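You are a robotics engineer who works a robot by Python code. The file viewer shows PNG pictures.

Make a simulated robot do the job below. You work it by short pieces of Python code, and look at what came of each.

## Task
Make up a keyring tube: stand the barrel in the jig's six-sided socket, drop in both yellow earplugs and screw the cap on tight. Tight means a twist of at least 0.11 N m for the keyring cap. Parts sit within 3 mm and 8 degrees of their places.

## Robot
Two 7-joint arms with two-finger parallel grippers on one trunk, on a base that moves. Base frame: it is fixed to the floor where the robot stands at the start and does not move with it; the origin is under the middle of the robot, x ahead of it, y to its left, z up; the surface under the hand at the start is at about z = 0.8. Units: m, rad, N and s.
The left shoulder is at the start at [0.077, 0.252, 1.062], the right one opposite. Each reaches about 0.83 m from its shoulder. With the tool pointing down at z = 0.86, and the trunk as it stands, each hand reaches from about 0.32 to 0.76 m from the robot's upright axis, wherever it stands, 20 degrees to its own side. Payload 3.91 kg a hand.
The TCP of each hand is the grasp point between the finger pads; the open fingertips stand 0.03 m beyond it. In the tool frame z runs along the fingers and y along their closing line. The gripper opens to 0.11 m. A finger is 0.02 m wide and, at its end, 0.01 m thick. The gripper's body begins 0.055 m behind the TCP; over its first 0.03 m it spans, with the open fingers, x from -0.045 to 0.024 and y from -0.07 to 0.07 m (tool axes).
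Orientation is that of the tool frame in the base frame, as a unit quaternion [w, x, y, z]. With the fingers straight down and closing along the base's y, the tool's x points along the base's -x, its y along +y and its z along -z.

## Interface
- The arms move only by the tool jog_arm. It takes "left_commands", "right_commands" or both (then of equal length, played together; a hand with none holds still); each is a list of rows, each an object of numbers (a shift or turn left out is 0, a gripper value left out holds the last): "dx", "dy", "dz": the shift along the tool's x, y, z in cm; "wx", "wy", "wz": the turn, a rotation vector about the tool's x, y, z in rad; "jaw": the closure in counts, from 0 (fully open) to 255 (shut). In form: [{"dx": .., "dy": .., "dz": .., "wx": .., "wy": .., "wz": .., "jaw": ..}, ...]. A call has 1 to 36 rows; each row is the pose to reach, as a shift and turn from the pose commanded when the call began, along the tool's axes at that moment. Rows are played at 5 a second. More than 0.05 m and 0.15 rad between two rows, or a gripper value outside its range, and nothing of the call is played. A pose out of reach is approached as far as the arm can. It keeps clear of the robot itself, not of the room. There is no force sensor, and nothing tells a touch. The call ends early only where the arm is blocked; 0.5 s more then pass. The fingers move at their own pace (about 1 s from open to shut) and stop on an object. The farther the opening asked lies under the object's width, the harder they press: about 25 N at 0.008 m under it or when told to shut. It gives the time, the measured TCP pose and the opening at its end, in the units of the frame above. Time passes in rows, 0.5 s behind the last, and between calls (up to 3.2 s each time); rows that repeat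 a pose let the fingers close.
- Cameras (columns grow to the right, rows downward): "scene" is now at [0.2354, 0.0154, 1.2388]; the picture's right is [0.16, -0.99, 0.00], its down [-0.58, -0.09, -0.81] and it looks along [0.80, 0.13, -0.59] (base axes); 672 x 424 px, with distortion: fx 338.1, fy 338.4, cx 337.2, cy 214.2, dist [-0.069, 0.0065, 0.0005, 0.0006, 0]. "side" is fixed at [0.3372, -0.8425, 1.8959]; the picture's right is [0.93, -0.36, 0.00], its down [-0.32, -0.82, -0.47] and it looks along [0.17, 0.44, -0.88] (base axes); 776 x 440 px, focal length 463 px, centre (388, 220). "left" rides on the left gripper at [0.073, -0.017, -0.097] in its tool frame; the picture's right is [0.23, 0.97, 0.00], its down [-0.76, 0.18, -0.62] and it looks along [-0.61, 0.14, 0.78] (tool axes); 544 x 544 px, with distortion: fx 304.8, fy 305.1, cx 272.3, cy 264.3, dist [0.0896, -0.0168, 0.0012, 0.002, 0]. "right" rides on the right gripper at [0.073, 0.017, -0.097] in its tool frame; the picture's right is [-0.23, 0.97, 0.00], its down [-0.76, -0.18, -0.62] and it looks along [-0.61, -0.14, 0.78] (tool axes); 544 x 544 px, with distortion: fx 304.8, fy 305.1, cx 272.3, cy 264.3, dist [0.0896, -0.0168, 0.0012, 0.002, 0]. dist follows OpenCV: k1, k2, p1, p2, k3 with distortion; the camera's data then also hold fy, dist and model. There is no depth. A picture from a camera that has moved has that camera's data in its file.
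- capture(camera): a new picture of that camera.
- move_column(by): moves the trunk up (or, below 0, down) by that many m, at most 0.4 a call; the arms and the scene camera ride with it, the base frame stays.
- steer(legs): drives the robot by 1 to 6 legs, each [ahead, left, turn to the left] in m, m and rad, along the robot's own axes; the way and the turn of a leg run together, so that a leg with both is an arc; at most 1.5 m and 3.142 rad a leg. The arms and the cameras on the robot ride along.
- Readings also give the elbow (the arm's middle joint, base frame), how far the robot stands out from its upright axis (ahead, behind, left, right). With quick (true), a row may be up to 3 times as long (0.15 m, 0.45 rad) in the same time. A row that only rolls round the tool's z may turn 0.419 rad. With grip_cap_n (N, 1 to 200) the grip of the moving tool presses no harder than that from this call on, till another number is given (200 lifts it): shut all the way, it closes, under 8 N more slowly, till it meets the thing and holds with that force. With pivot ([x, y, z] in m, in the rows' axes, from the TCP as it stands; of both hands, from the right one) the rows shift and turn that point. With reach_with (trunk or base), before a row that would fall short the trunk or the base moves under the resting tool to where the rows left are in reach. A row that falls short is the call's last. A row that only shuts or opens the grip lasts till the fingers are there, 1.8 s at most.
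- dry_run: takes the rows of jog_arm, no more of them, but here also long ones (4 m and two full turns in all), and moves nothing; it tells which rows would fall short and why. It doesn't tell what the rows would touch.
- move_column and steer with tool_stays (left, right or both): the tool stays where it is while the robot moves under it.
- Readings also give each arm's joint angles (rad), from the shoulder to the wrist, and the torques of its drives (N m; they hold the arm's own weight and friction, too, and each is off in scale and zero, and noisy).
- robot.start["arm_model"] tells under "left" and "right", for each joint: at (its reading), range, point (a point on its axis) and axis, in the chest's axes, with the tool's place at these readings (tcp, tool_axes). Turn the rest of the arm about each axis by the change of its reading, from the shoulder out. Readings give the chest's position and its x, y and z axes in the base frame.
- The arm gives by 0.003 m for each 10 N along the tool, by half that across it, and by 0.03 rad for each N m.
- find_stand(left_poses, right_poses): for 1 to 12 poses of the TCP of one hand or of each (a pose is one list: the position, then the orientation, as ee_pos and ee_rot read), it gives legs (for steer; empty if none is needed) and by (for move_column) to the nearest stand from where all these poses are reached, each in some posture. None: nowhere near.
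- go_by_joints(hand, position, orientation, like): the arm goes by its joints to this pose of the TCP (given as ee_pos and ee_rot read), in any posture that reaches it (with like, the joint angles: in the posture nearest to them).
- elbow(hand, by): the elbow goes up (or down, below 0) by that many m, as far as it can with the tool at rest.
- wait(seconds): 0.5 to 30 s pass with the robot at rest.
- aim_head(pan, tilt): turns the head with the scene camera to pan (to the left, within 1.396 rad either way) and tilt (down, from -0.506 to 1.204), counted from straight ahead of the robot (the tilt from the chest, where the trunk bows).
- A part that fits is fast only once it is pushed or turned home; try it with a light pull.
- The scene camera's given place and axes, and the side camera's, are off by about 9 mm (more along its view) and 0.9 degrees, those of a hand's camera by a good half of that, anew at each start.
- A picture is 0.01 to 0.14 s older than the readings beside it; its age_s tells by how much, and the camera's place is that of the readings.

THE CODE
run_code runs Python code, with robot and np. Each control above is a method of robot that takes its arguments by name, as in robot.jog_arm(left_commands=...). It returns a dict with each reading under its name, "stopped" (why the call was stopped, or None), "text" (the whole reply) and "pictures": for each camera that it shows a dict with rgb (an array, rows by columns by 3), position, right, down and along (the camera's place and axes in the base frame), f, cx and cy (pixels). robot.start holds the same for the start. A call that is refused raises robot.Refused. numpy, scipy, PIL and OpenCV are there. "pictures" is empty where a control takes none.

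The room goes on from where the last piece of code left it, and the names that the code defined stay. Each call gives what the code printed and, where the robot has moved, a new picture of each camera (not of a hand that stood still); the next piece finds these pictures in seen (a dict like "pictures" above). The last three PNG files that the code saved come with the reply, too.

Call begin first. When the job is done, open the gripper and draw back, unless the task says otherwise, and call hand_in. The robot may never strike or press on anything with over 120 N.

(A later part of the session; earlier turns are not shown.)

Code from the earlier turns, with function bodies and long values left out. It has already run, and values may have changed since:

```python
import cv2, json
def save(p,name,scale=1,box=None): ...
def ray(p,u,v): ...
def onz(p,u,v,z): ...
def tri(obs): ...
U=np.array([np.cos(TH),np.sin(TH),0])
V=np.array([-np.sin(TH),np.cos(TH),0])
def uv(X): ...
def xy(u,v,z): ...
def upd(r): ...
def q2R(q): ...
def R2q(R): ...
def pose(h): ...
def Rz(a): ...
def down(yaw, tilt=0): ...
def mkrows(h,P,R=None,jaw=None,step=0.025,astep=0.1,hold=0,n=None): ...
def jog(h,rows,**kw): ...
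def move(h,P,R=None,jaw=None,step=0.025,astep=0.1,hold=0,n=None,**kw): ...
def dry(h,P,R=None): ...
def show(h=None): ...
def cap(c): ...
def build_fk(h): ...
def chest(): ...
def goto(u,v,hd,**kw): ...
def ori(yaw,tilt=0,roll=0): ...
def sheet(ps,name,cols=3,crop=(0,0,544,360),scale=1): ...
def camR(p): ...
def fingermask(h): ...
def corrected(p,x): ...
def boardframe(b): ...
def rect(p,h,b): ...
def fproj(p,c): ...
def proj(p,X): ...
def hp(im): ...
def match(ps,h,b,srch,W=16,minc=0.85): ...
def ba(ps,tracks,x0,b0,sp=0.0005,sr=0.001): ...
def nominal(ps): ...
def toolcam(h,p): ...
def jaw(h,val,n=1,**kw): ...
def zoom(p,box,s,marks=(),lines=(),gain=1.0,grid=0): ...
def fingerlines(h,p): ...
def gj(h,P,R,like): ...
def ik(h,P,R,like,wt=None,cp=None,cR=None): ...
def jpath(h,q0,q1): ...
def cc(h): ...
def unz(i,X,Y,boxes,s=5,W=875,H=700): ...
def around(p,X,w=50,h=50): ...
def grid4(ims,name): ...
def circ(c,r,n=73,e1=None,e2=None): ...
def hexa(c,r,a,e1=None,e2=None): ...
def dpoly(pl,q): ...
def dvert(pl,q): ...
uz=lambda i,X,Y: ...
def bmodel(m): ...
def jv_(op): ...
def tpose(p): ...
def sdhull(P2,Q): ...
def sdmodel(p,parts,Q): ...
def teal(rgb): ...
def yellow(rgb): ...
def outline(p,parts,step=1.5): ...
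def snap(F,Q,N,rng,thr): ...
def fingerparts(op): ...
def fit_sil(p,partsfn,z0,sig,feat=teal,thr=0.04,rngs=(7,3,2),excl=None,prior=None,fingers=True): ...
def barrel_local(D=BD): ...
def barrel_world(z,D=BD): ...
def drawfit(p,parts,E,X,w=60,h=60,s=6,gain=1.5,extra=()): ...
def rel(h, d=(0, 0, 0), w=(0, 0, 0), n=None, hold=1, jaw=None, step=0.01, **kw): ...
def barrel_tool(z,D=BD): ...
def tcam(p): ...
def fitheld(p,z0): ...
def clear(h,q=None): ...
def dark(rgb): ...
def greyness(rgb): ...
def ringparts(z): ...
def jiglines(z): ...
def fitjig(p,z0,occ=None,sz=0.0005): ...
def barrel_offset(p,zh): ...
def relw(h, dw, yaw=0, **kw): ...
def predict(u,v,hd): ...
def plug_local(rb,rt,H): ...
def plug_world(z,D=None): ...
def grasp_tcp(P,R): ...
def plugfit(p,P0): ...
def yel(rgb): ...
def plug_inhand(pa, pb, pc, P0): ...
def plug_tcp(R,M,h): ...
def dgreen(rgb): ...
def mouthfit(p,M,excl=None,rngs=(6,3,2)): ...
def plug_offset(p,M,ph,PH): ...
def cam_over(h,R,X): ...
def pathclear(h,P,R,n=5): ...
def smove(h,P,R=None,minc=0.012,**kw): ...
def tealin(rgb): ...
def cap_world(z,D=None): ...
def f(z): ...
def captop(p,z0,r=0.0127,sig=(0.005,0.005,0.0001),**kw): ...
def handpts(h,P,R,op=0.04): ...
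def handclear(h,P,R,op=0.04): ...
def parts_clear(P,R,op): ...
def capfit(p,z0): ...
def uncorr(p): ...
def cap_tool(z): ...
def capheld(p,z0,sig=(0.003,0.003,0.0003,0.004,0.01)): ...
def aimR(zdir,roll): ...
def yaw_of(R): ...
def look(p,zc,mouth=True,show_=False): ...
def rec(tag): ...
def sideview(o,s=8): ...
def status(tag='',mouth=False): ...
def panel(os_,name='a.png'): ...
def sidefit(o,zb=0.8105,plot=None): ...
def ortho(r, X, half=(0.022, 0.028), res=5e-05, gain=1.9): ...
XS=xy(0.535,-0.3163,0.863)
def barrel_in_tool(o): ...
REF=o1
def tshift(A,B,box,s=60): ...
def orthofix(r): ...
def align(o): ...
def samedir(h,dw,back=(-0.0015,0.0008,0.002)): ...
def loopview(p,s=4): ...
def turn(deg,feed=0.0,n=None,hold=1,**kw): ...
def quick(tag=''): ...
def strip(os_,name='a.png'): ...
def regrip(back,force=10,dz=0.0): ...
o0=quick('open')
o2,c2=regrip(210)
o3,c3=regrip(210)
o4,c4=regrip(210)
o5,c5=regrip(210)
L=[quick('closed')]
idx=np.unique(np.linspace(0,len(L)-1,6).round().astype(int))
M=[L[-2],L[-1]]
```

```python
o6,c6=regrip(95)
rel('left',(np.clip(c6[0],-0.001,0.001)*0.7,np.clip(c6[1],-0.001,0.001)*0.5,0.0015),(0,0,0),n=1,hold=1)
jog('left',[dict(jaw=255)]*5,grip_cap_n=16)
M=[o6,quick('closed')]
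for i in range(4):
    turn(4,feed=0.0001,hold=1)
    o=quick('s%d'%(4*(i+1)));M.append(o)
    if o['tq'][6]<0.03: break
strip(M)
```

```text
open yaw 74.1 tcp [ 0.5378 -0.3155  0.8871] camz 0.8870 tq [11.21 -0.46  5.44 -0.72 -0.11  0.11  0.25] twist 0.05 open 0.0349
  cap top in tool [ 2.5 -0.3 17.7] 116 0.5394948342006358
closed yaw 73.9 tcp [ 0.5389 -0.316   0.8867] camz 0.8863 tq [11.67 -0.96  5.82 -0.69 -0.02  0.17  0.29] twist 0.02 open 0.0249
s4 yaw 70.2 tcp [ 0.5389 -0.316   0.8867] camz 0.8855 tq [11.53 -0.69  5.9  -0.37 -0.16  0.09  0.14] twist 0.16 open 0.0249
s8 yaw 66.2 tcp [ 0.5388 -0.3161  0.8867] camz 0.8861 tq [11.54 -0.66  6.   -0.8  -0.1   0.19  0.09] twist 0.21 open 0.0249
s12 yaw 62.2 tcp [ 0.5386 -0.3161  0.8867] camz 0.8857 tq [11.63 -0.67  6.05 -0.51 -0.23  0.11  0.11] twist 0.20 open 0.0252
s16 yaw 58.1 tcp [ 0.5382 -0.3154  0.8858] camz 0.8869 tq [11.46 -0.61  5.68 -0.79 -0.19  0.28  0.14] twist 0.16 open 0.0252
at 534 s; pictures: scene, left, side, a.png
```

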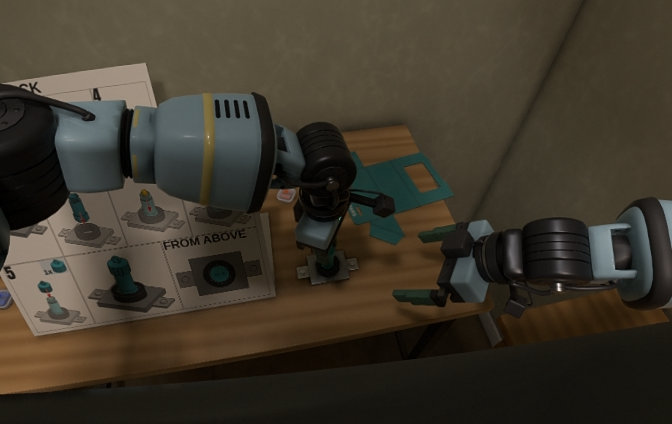

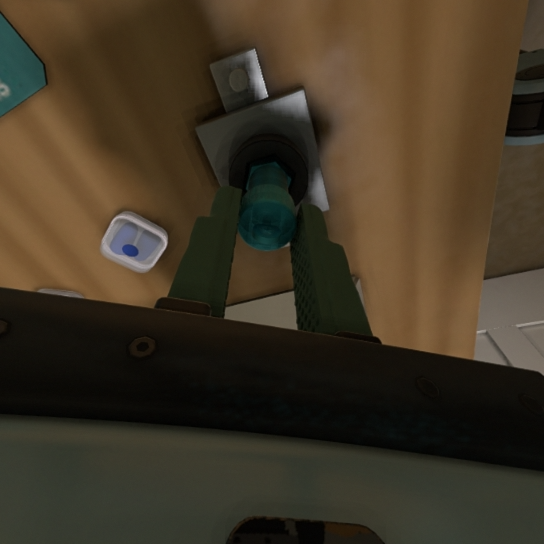

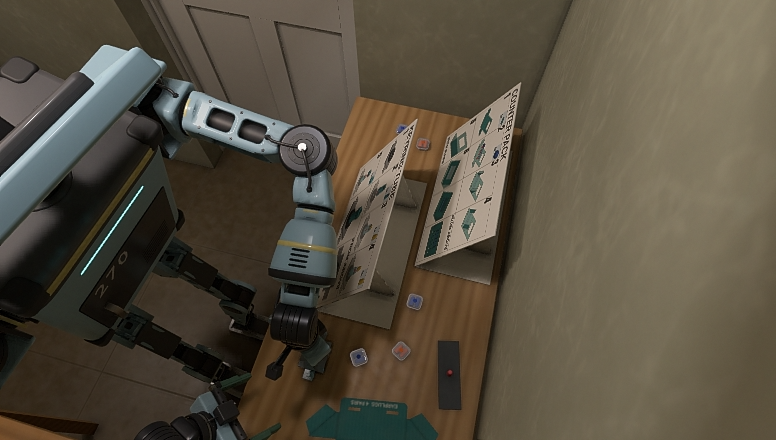

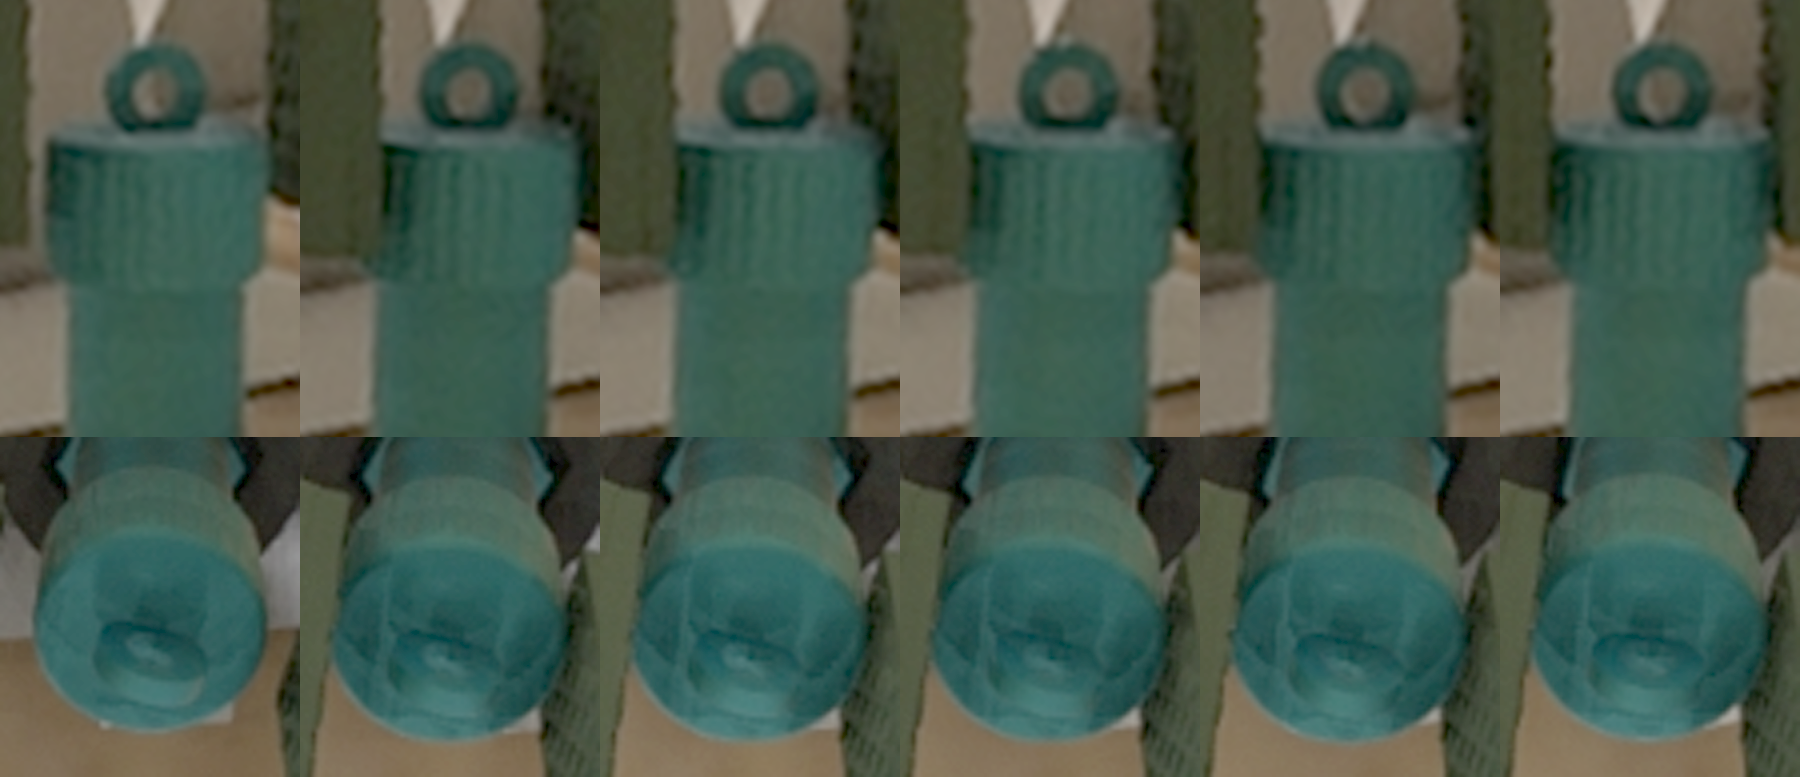

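```python
jaw('left',jv_(0.035),4)
rel('left',(-0.001,0,0.0005),(0,0,-np.radians(14)),n=3,hold=2)
o7=quick('open')
z,sd,E,res=captop(o7['p'],[0.535,-0.3163,0.866],sig=(0.004,0.004,0.0001));tp,tR=tpose(o7['p']);print(z,(tR.T@(xy(*z)-tp)*1000).round(1),res)
jog('left',[dict(jaw=255)]*5,grip_cap_n=22)
M=[o7,quick('closed')]
for i in range(4):
    turn(3.5,feed=0.0001,hold=1)
    o=quick('s%d'%(i+1));M.append(o)
    if o['tq'][6]<0.01: break
strip(M)
```

```text
open yaw 72.3 tcp [ 0.537  -0.3135  0.8848] camz 0.8855 tq [11.96 -1.39  5.91 -0.65 -0.01  0.18  0.3 ] twist 0.01 open 0.0348
[ 0.5358 -0.3143  0.8661] [ 0.8  0.8 19.5] 0.5022144255731458
closed yaw 72.3 tcp [ 0.537  -0.3136  0.8849] camz 0.8856 tq [11.78 -1.07  5.79 -0.67 -0.01  0.16  0.3 ] twist 0.01 open 0.0245
s1 yaw 69.2 tcp [ 0.537  -0.3136  0.8849] camz 0.8857 tq [11.4  -0.73  5.96 -0.45 -0.14  0.18  0.06] twist 0.24 open 0.0244
s2 yaw 65.2 tcp [ 0.537  -0.3136  0.8849] camz 0.8859 tq [11.45 -0.81  5.95 -0.5  -0.15  0.18  0.04] twist 0.27 open 0.0244
s3 yaw 62.0 tcp [ 0.537  -0.3136  0.8849] camz 0.8863 tq [10.91 -1.    5.34 -0.31 -0.12  0.14  0.02] twist 0.28 open 0.0244
s4 yaw 58.2 tcp [ 0.5369 -0.3138  0.8847] camz 0.8857 tq [10.65 -1.18  5.34 -0.63 -0.11  0.19 -0.05] twist 0.35 open 0.0248
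at 540 s; pictures: scene, side, a.png
```

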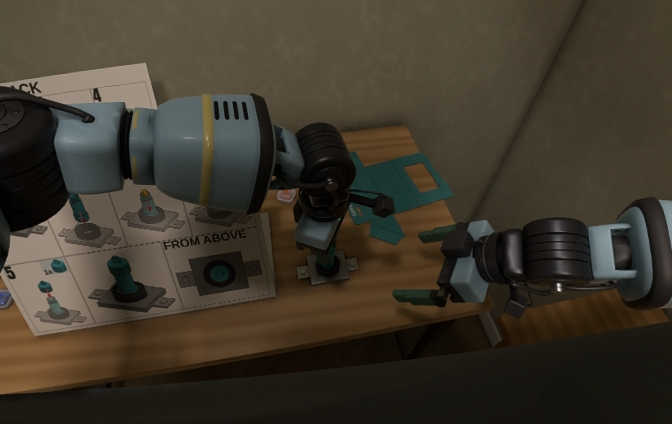

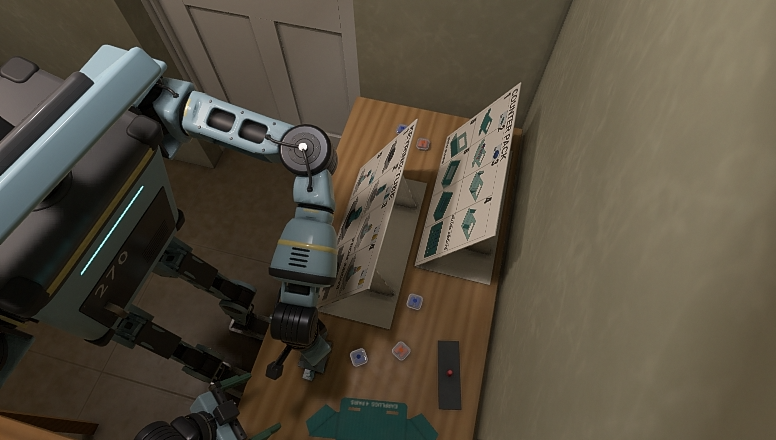

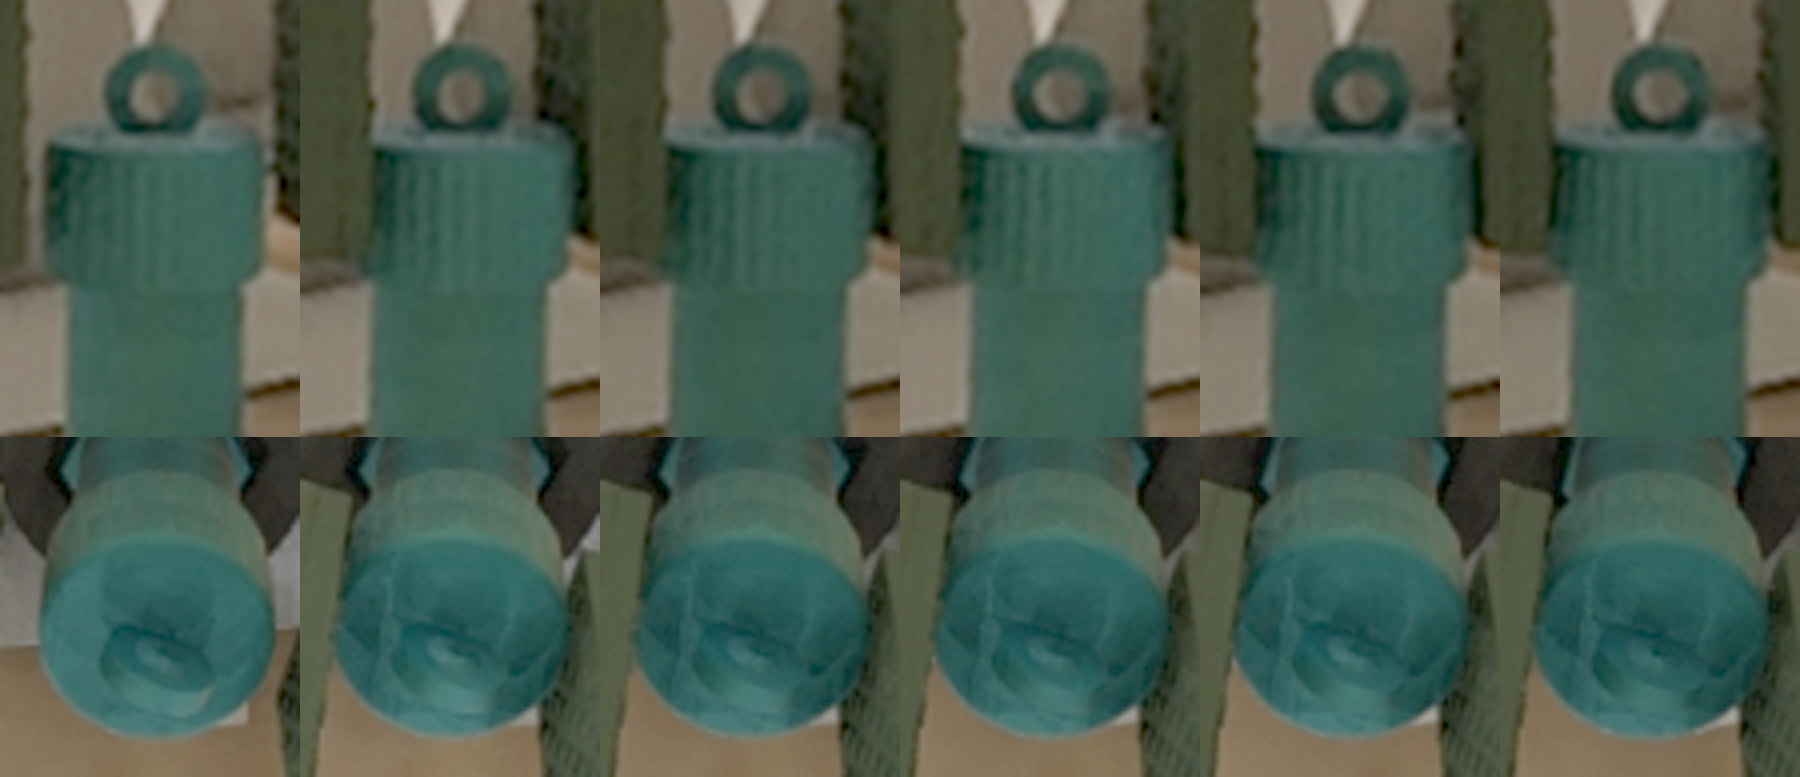

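```python
jaw('left',jv_(0.045),5)
o8=quick('open')
rel('left',(0,0,-0.045),(0,0,0),n=5,hold=2)
o9=quick('up')
r=o9['r'];q=dict(REF['r']);q['rgb']=r['rgb']
print(uv(XS))
big=ortho(q,xy(0.535,-0.3163,0.842),half=(0.04,0.048),res=0.0001)
save(np.hstack([big,cv2.resize(np.ascontiguousarray((255*(o9['p']['rgb'][90:300,170:380]/255.)**(1/1.7)).astype(np.uint8)),(960,960),interpolation=cv2.INTER_LANCZOS4)[:big.shape[0]]]),'b.png')
```

```text
open yaw 57.9 tcp [ 0.537  -0.3135  0.8845] camz 0.8842 tq [11.78 -1.26  5.73 -0.62 -0.02  0.16  0.3 ] twist 0.01 open 0.0446
up yaw 58.1 tcp [ 0.5377 -0.3142  0.9302] camz 0.9308 tq [11.35 -1.06  5.9  -1.23 -0.05  0.13  0.29] twist 0.02 open 0.0446
[ 0.535  -0.3163  0.863 ]
at 543 s; pictures: scene, left, side, b.png
```

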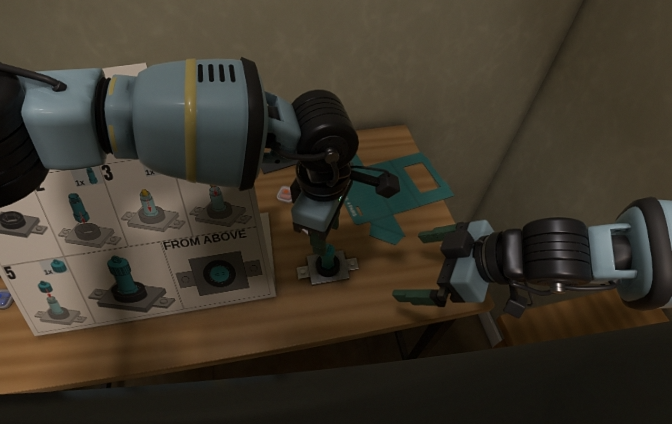

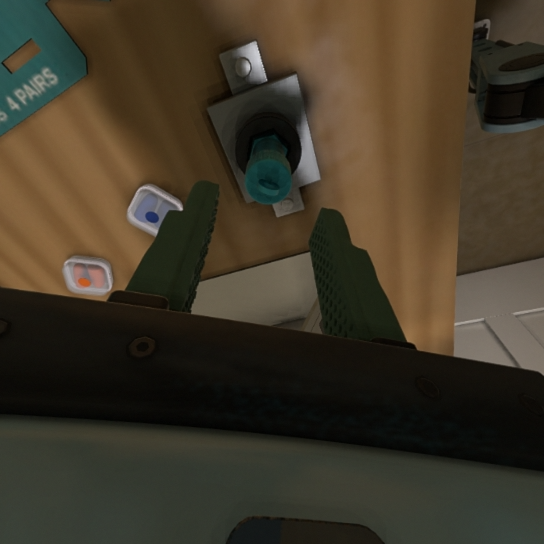

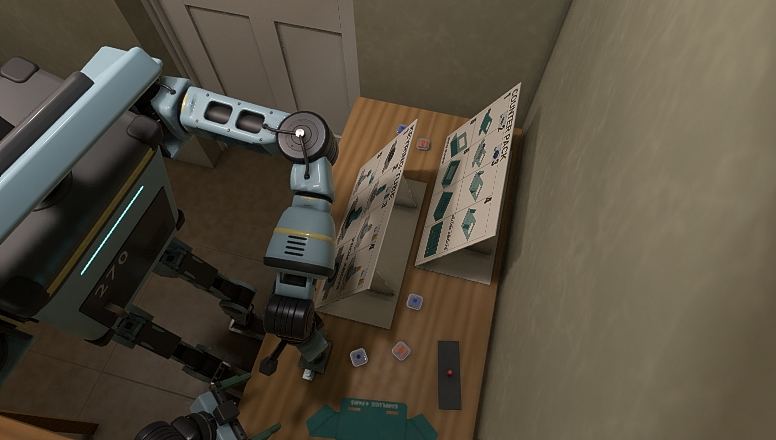

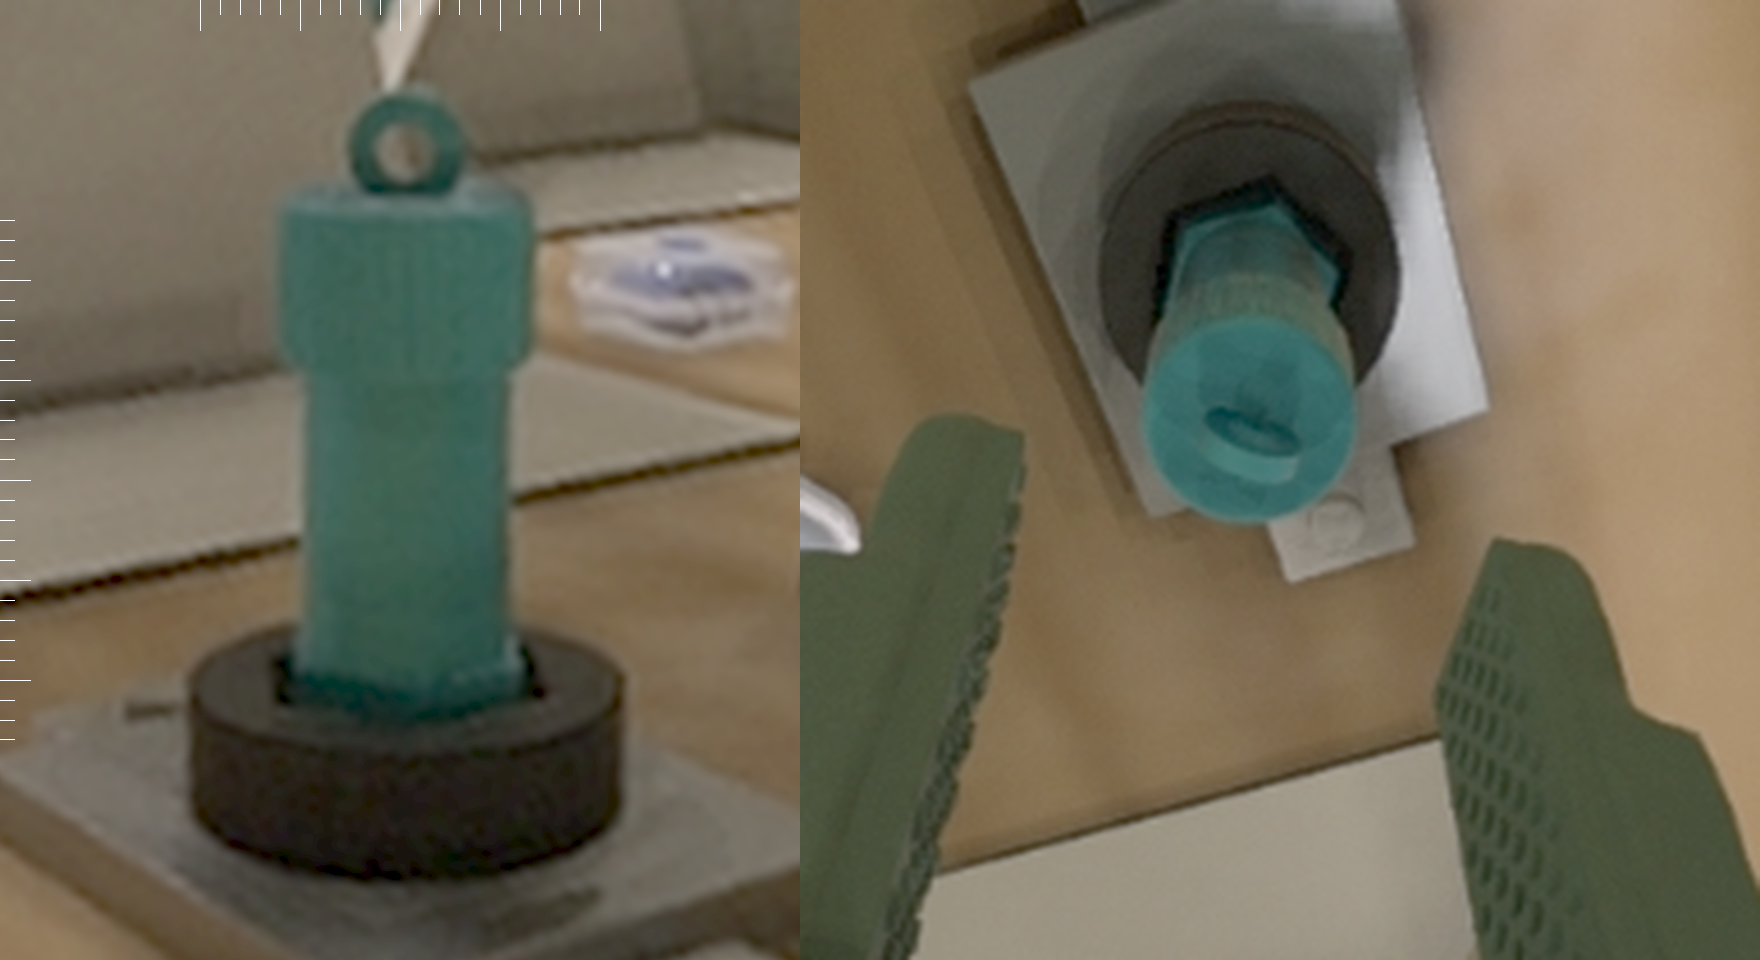

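```python
def topview(p,z,half=0.025,res=0.00006,c=(0.535,-0.3163)):
    a,b=np.meshgrid(np.arange(half,-half,-res),np.arange(half,-half,-res))
    X=xy(c[0],c[1],z)+b[...,None]*U+a[...,None]*V
    px=proj(p,X.reshape(-1,3)).reshape(a.shape+(2,)).astype(np.float32)
    im=cv2.remap(p['rgb'],px[...,0],px[...,1],cv2.INTER_LANCZOS4);return (255*np.clip((im/255.)*2.5,0,1)**(1/1.8)).astype(np.uint8)
save(np.hstack([topview(o['p'],0.821) for o in (o8,o9)]),'a.png')
def sidev(r):
    q=dict(REF['r']);q['rgb']=r['rgb'];return ortho(q,xy(0.535,-0.3163,0.835),half=(0.028,0.03),res=0.0001)
save(np.hstack([sidev(r) for r in (REF['r'],o0['r'],o9['r'])]),'b.png')
```

```text
at 543 s; pictures: a.png, b.png
```

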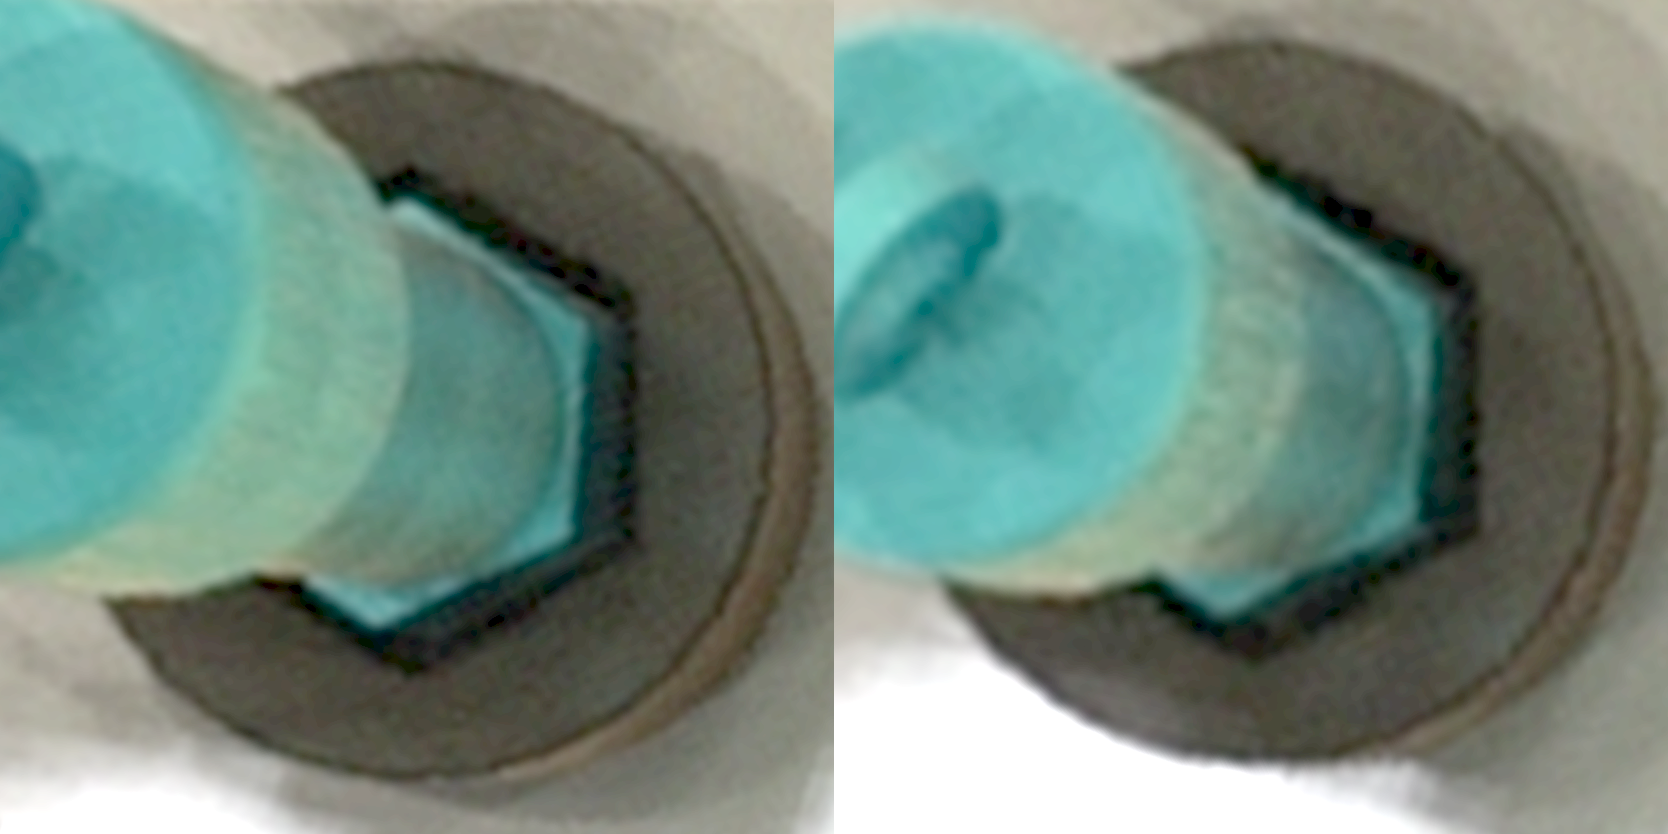

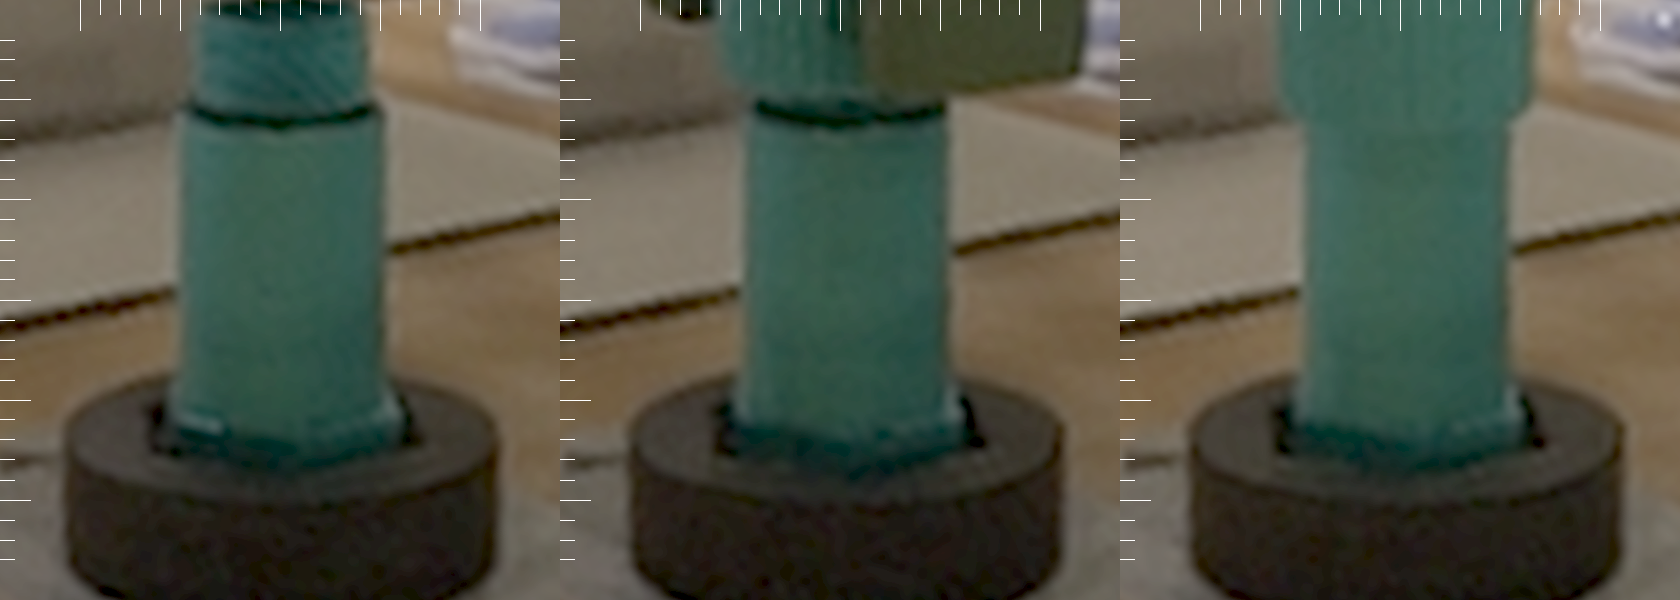

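```python
rel('left',(0,0,-0.05),(0,0,0),n=4,hold=1)
P,R=pose('right')
rel('right',(0,0,-0.05),(0,0,0),n=4,hold=1)
show('left');show('right');print(clear('left'),clear('right'))
```

```text
left uv [ 0.5379 -0.3141  0.9794] yaw_t 57.9 z-axis [-0.0027 -0.0029 -1.    ] open 0.0446 elbow uv [ 0.4836 -0.0185  1.2364] q [2.018, 0.147, -1.817, 1.58, -1.45, 1.339, -0.642]
base uv [ 0.0869 -0.2558] head_t -5.1 chest [ 0.1107 -0.2578  1.21  ] t 545.2
right uv [ 0.4415 -0.4868  0.9299] yaw_t 51.7 z-axis [ 0.4347  0.552  -0.7115] open 0.1099 elbow uv [ 0.1971 -0.8311  1.1689] q [1.653, 1.293, -1.847, 2.37, -2.238, 0.511, -2.815]
base uv [ 0.0869 -0.2558] head_t -5.1 chest [ 0.1107 -0.2578  1.21  ] t 545.2
{'fore': np.float64(0.096), 'hand': np.float64(0.035), 'cam': np.float64(0.171)} {'fore': np.float64(0.373), 'hand': np.float64(0.243), 'cam': np.float64(0.368)}
at 545 s; pictures: scene, right, left, side
```

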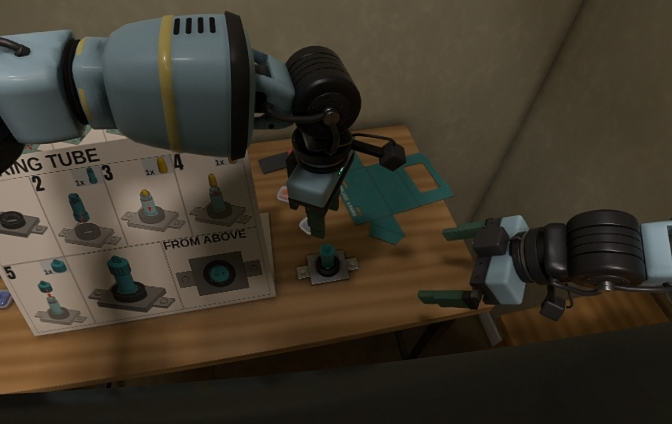

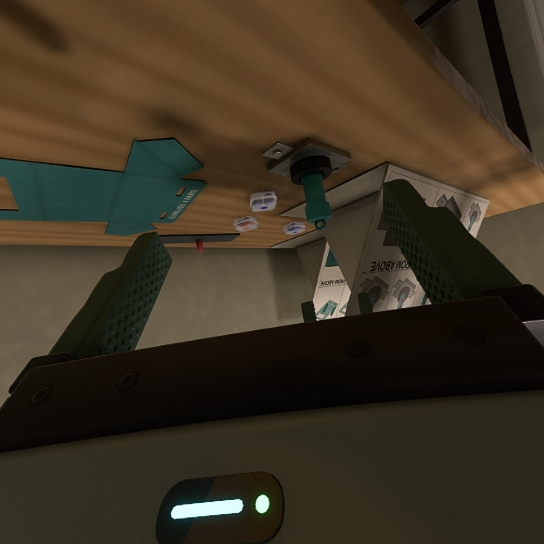

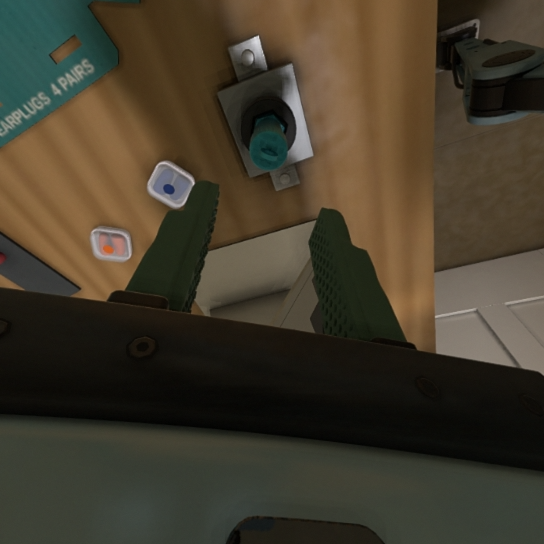

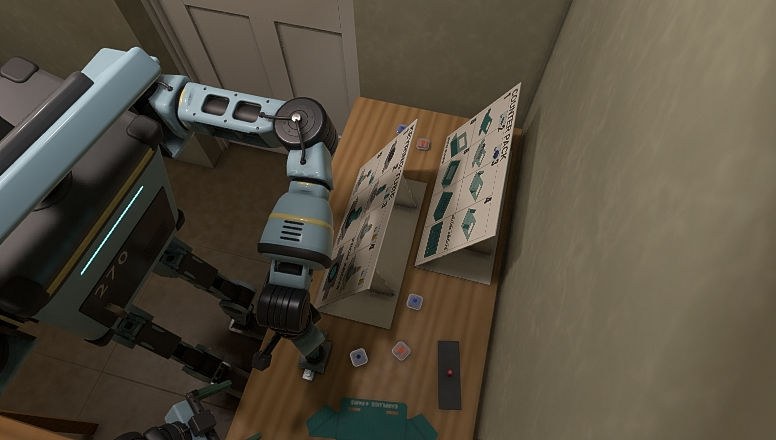

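```python
ok=smove('left',xy(0.46,-0.27,1.03))
print(ok)
if ok:
    jog('left',[dict(jaw=0)]*4,grip_cap_n=200)
show('left');print(clear('left'))
s=cap('scene');sd=cap('side')
st=robot.start['pictures']
a=st['side']['rgb'][80:440,230:540];b=sd['rgb'][80:440,230:540]
save(cv2.resize(np.hstack([a,b]),None,fx=2.6,fy=2.6,interpolation=cv2.INTER_CUBIC),'a.png')
```

```text
True
left uv [ 0.4597 -0.2702  1.0302] yaw_t 57.9 z-axis [-0.0027 -0.0029 -1.    ] open 0.1098 elbow uv [0.4761 0.0318 1.2789] q [2.162, 0.297, -1.772, 1.974, -1.391, 1.361, -0.41]
base uv [ 0.0869 -0.2558] head_t -5.1 chest [ 0.1125 -0.2592  1.2076] t 548.3
{'fore': np.float64(0.171), 'hand': np.float64(0.091), 'cam': np.float64(0.213)}
at 548 s; pictures: scene, left, side, a.png
```

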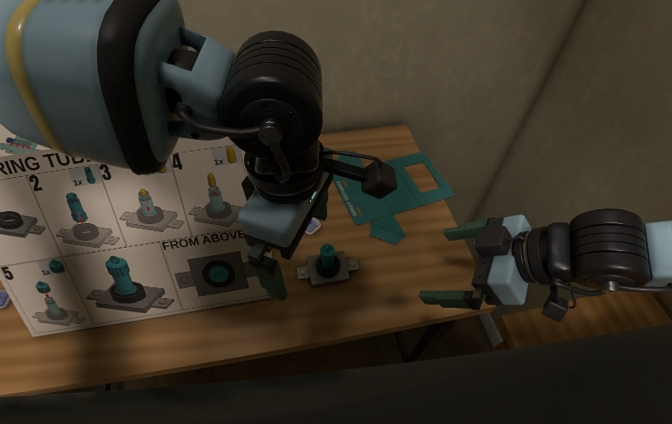

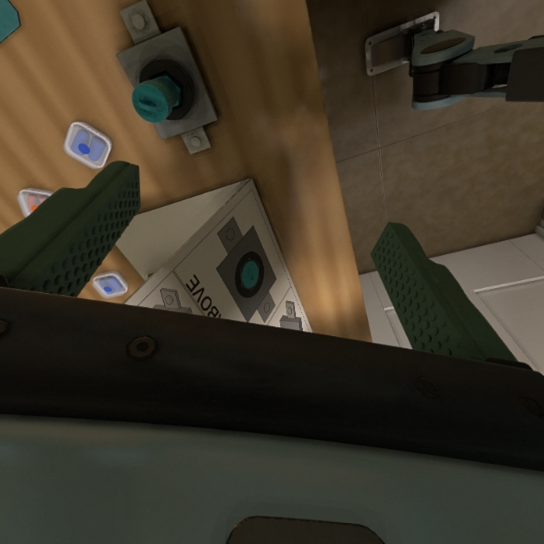

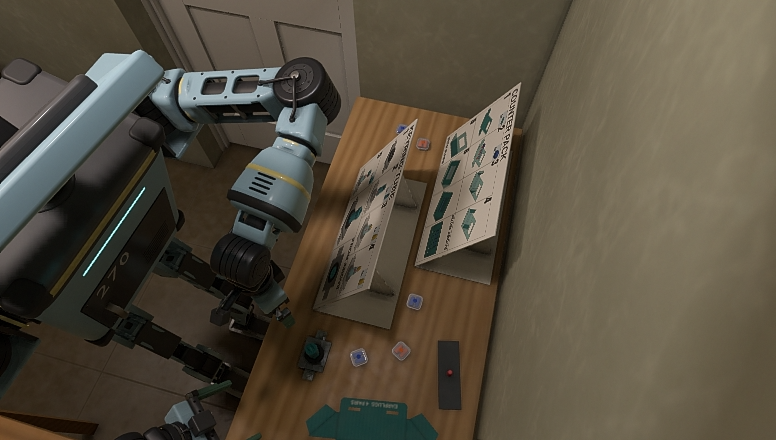

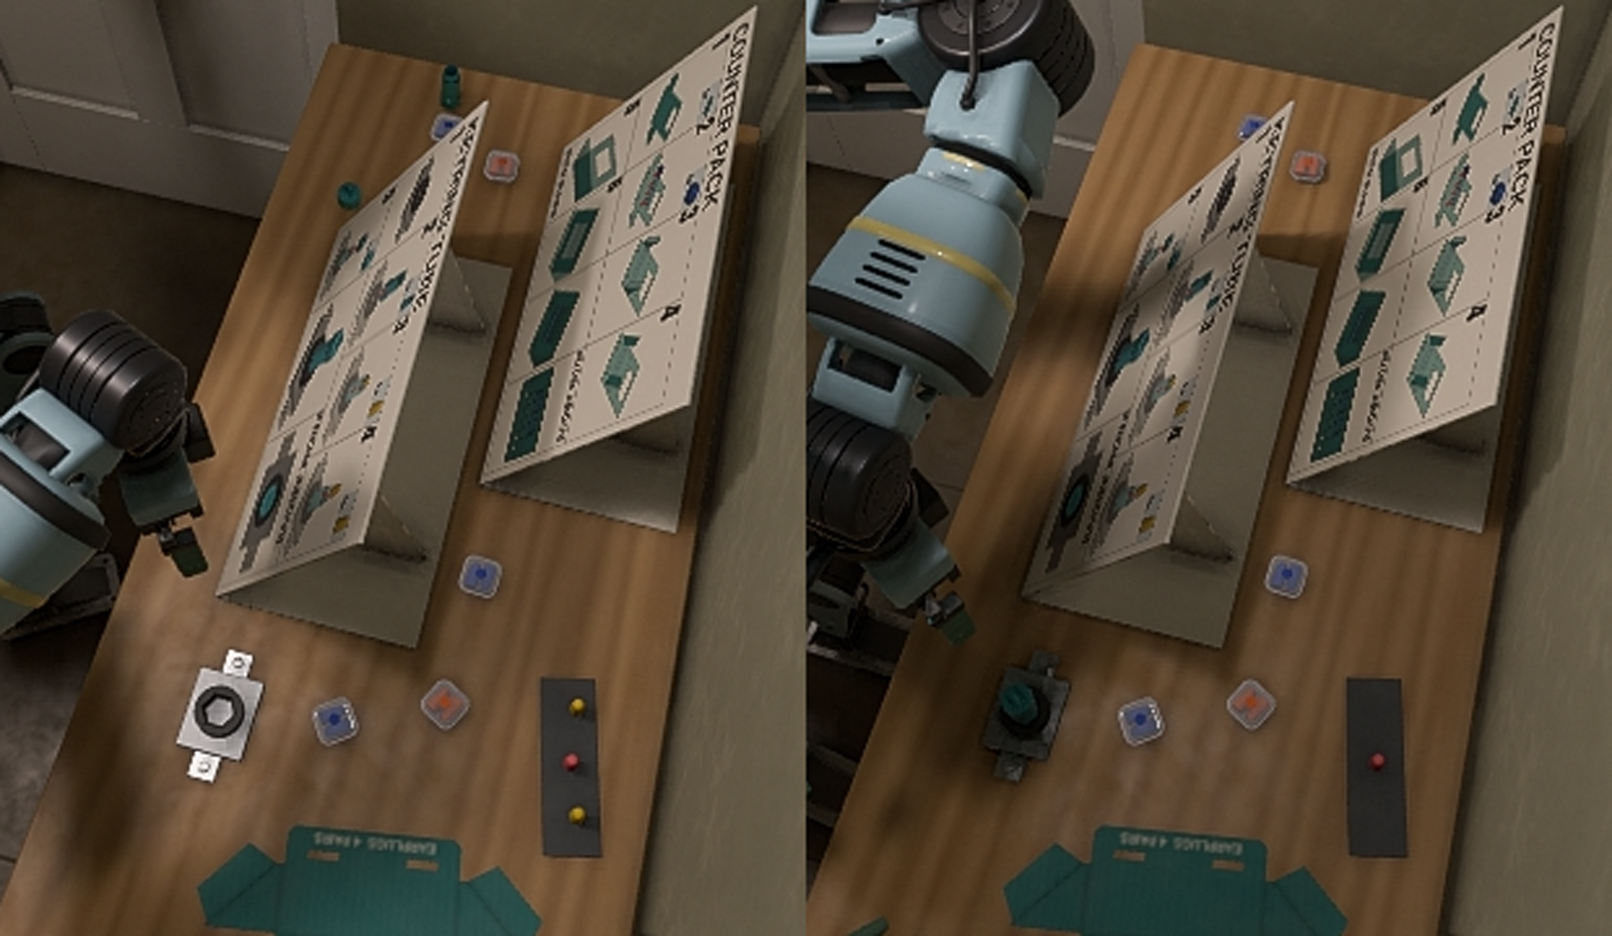

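Request:
hand_in()

```text
Handed in.
```

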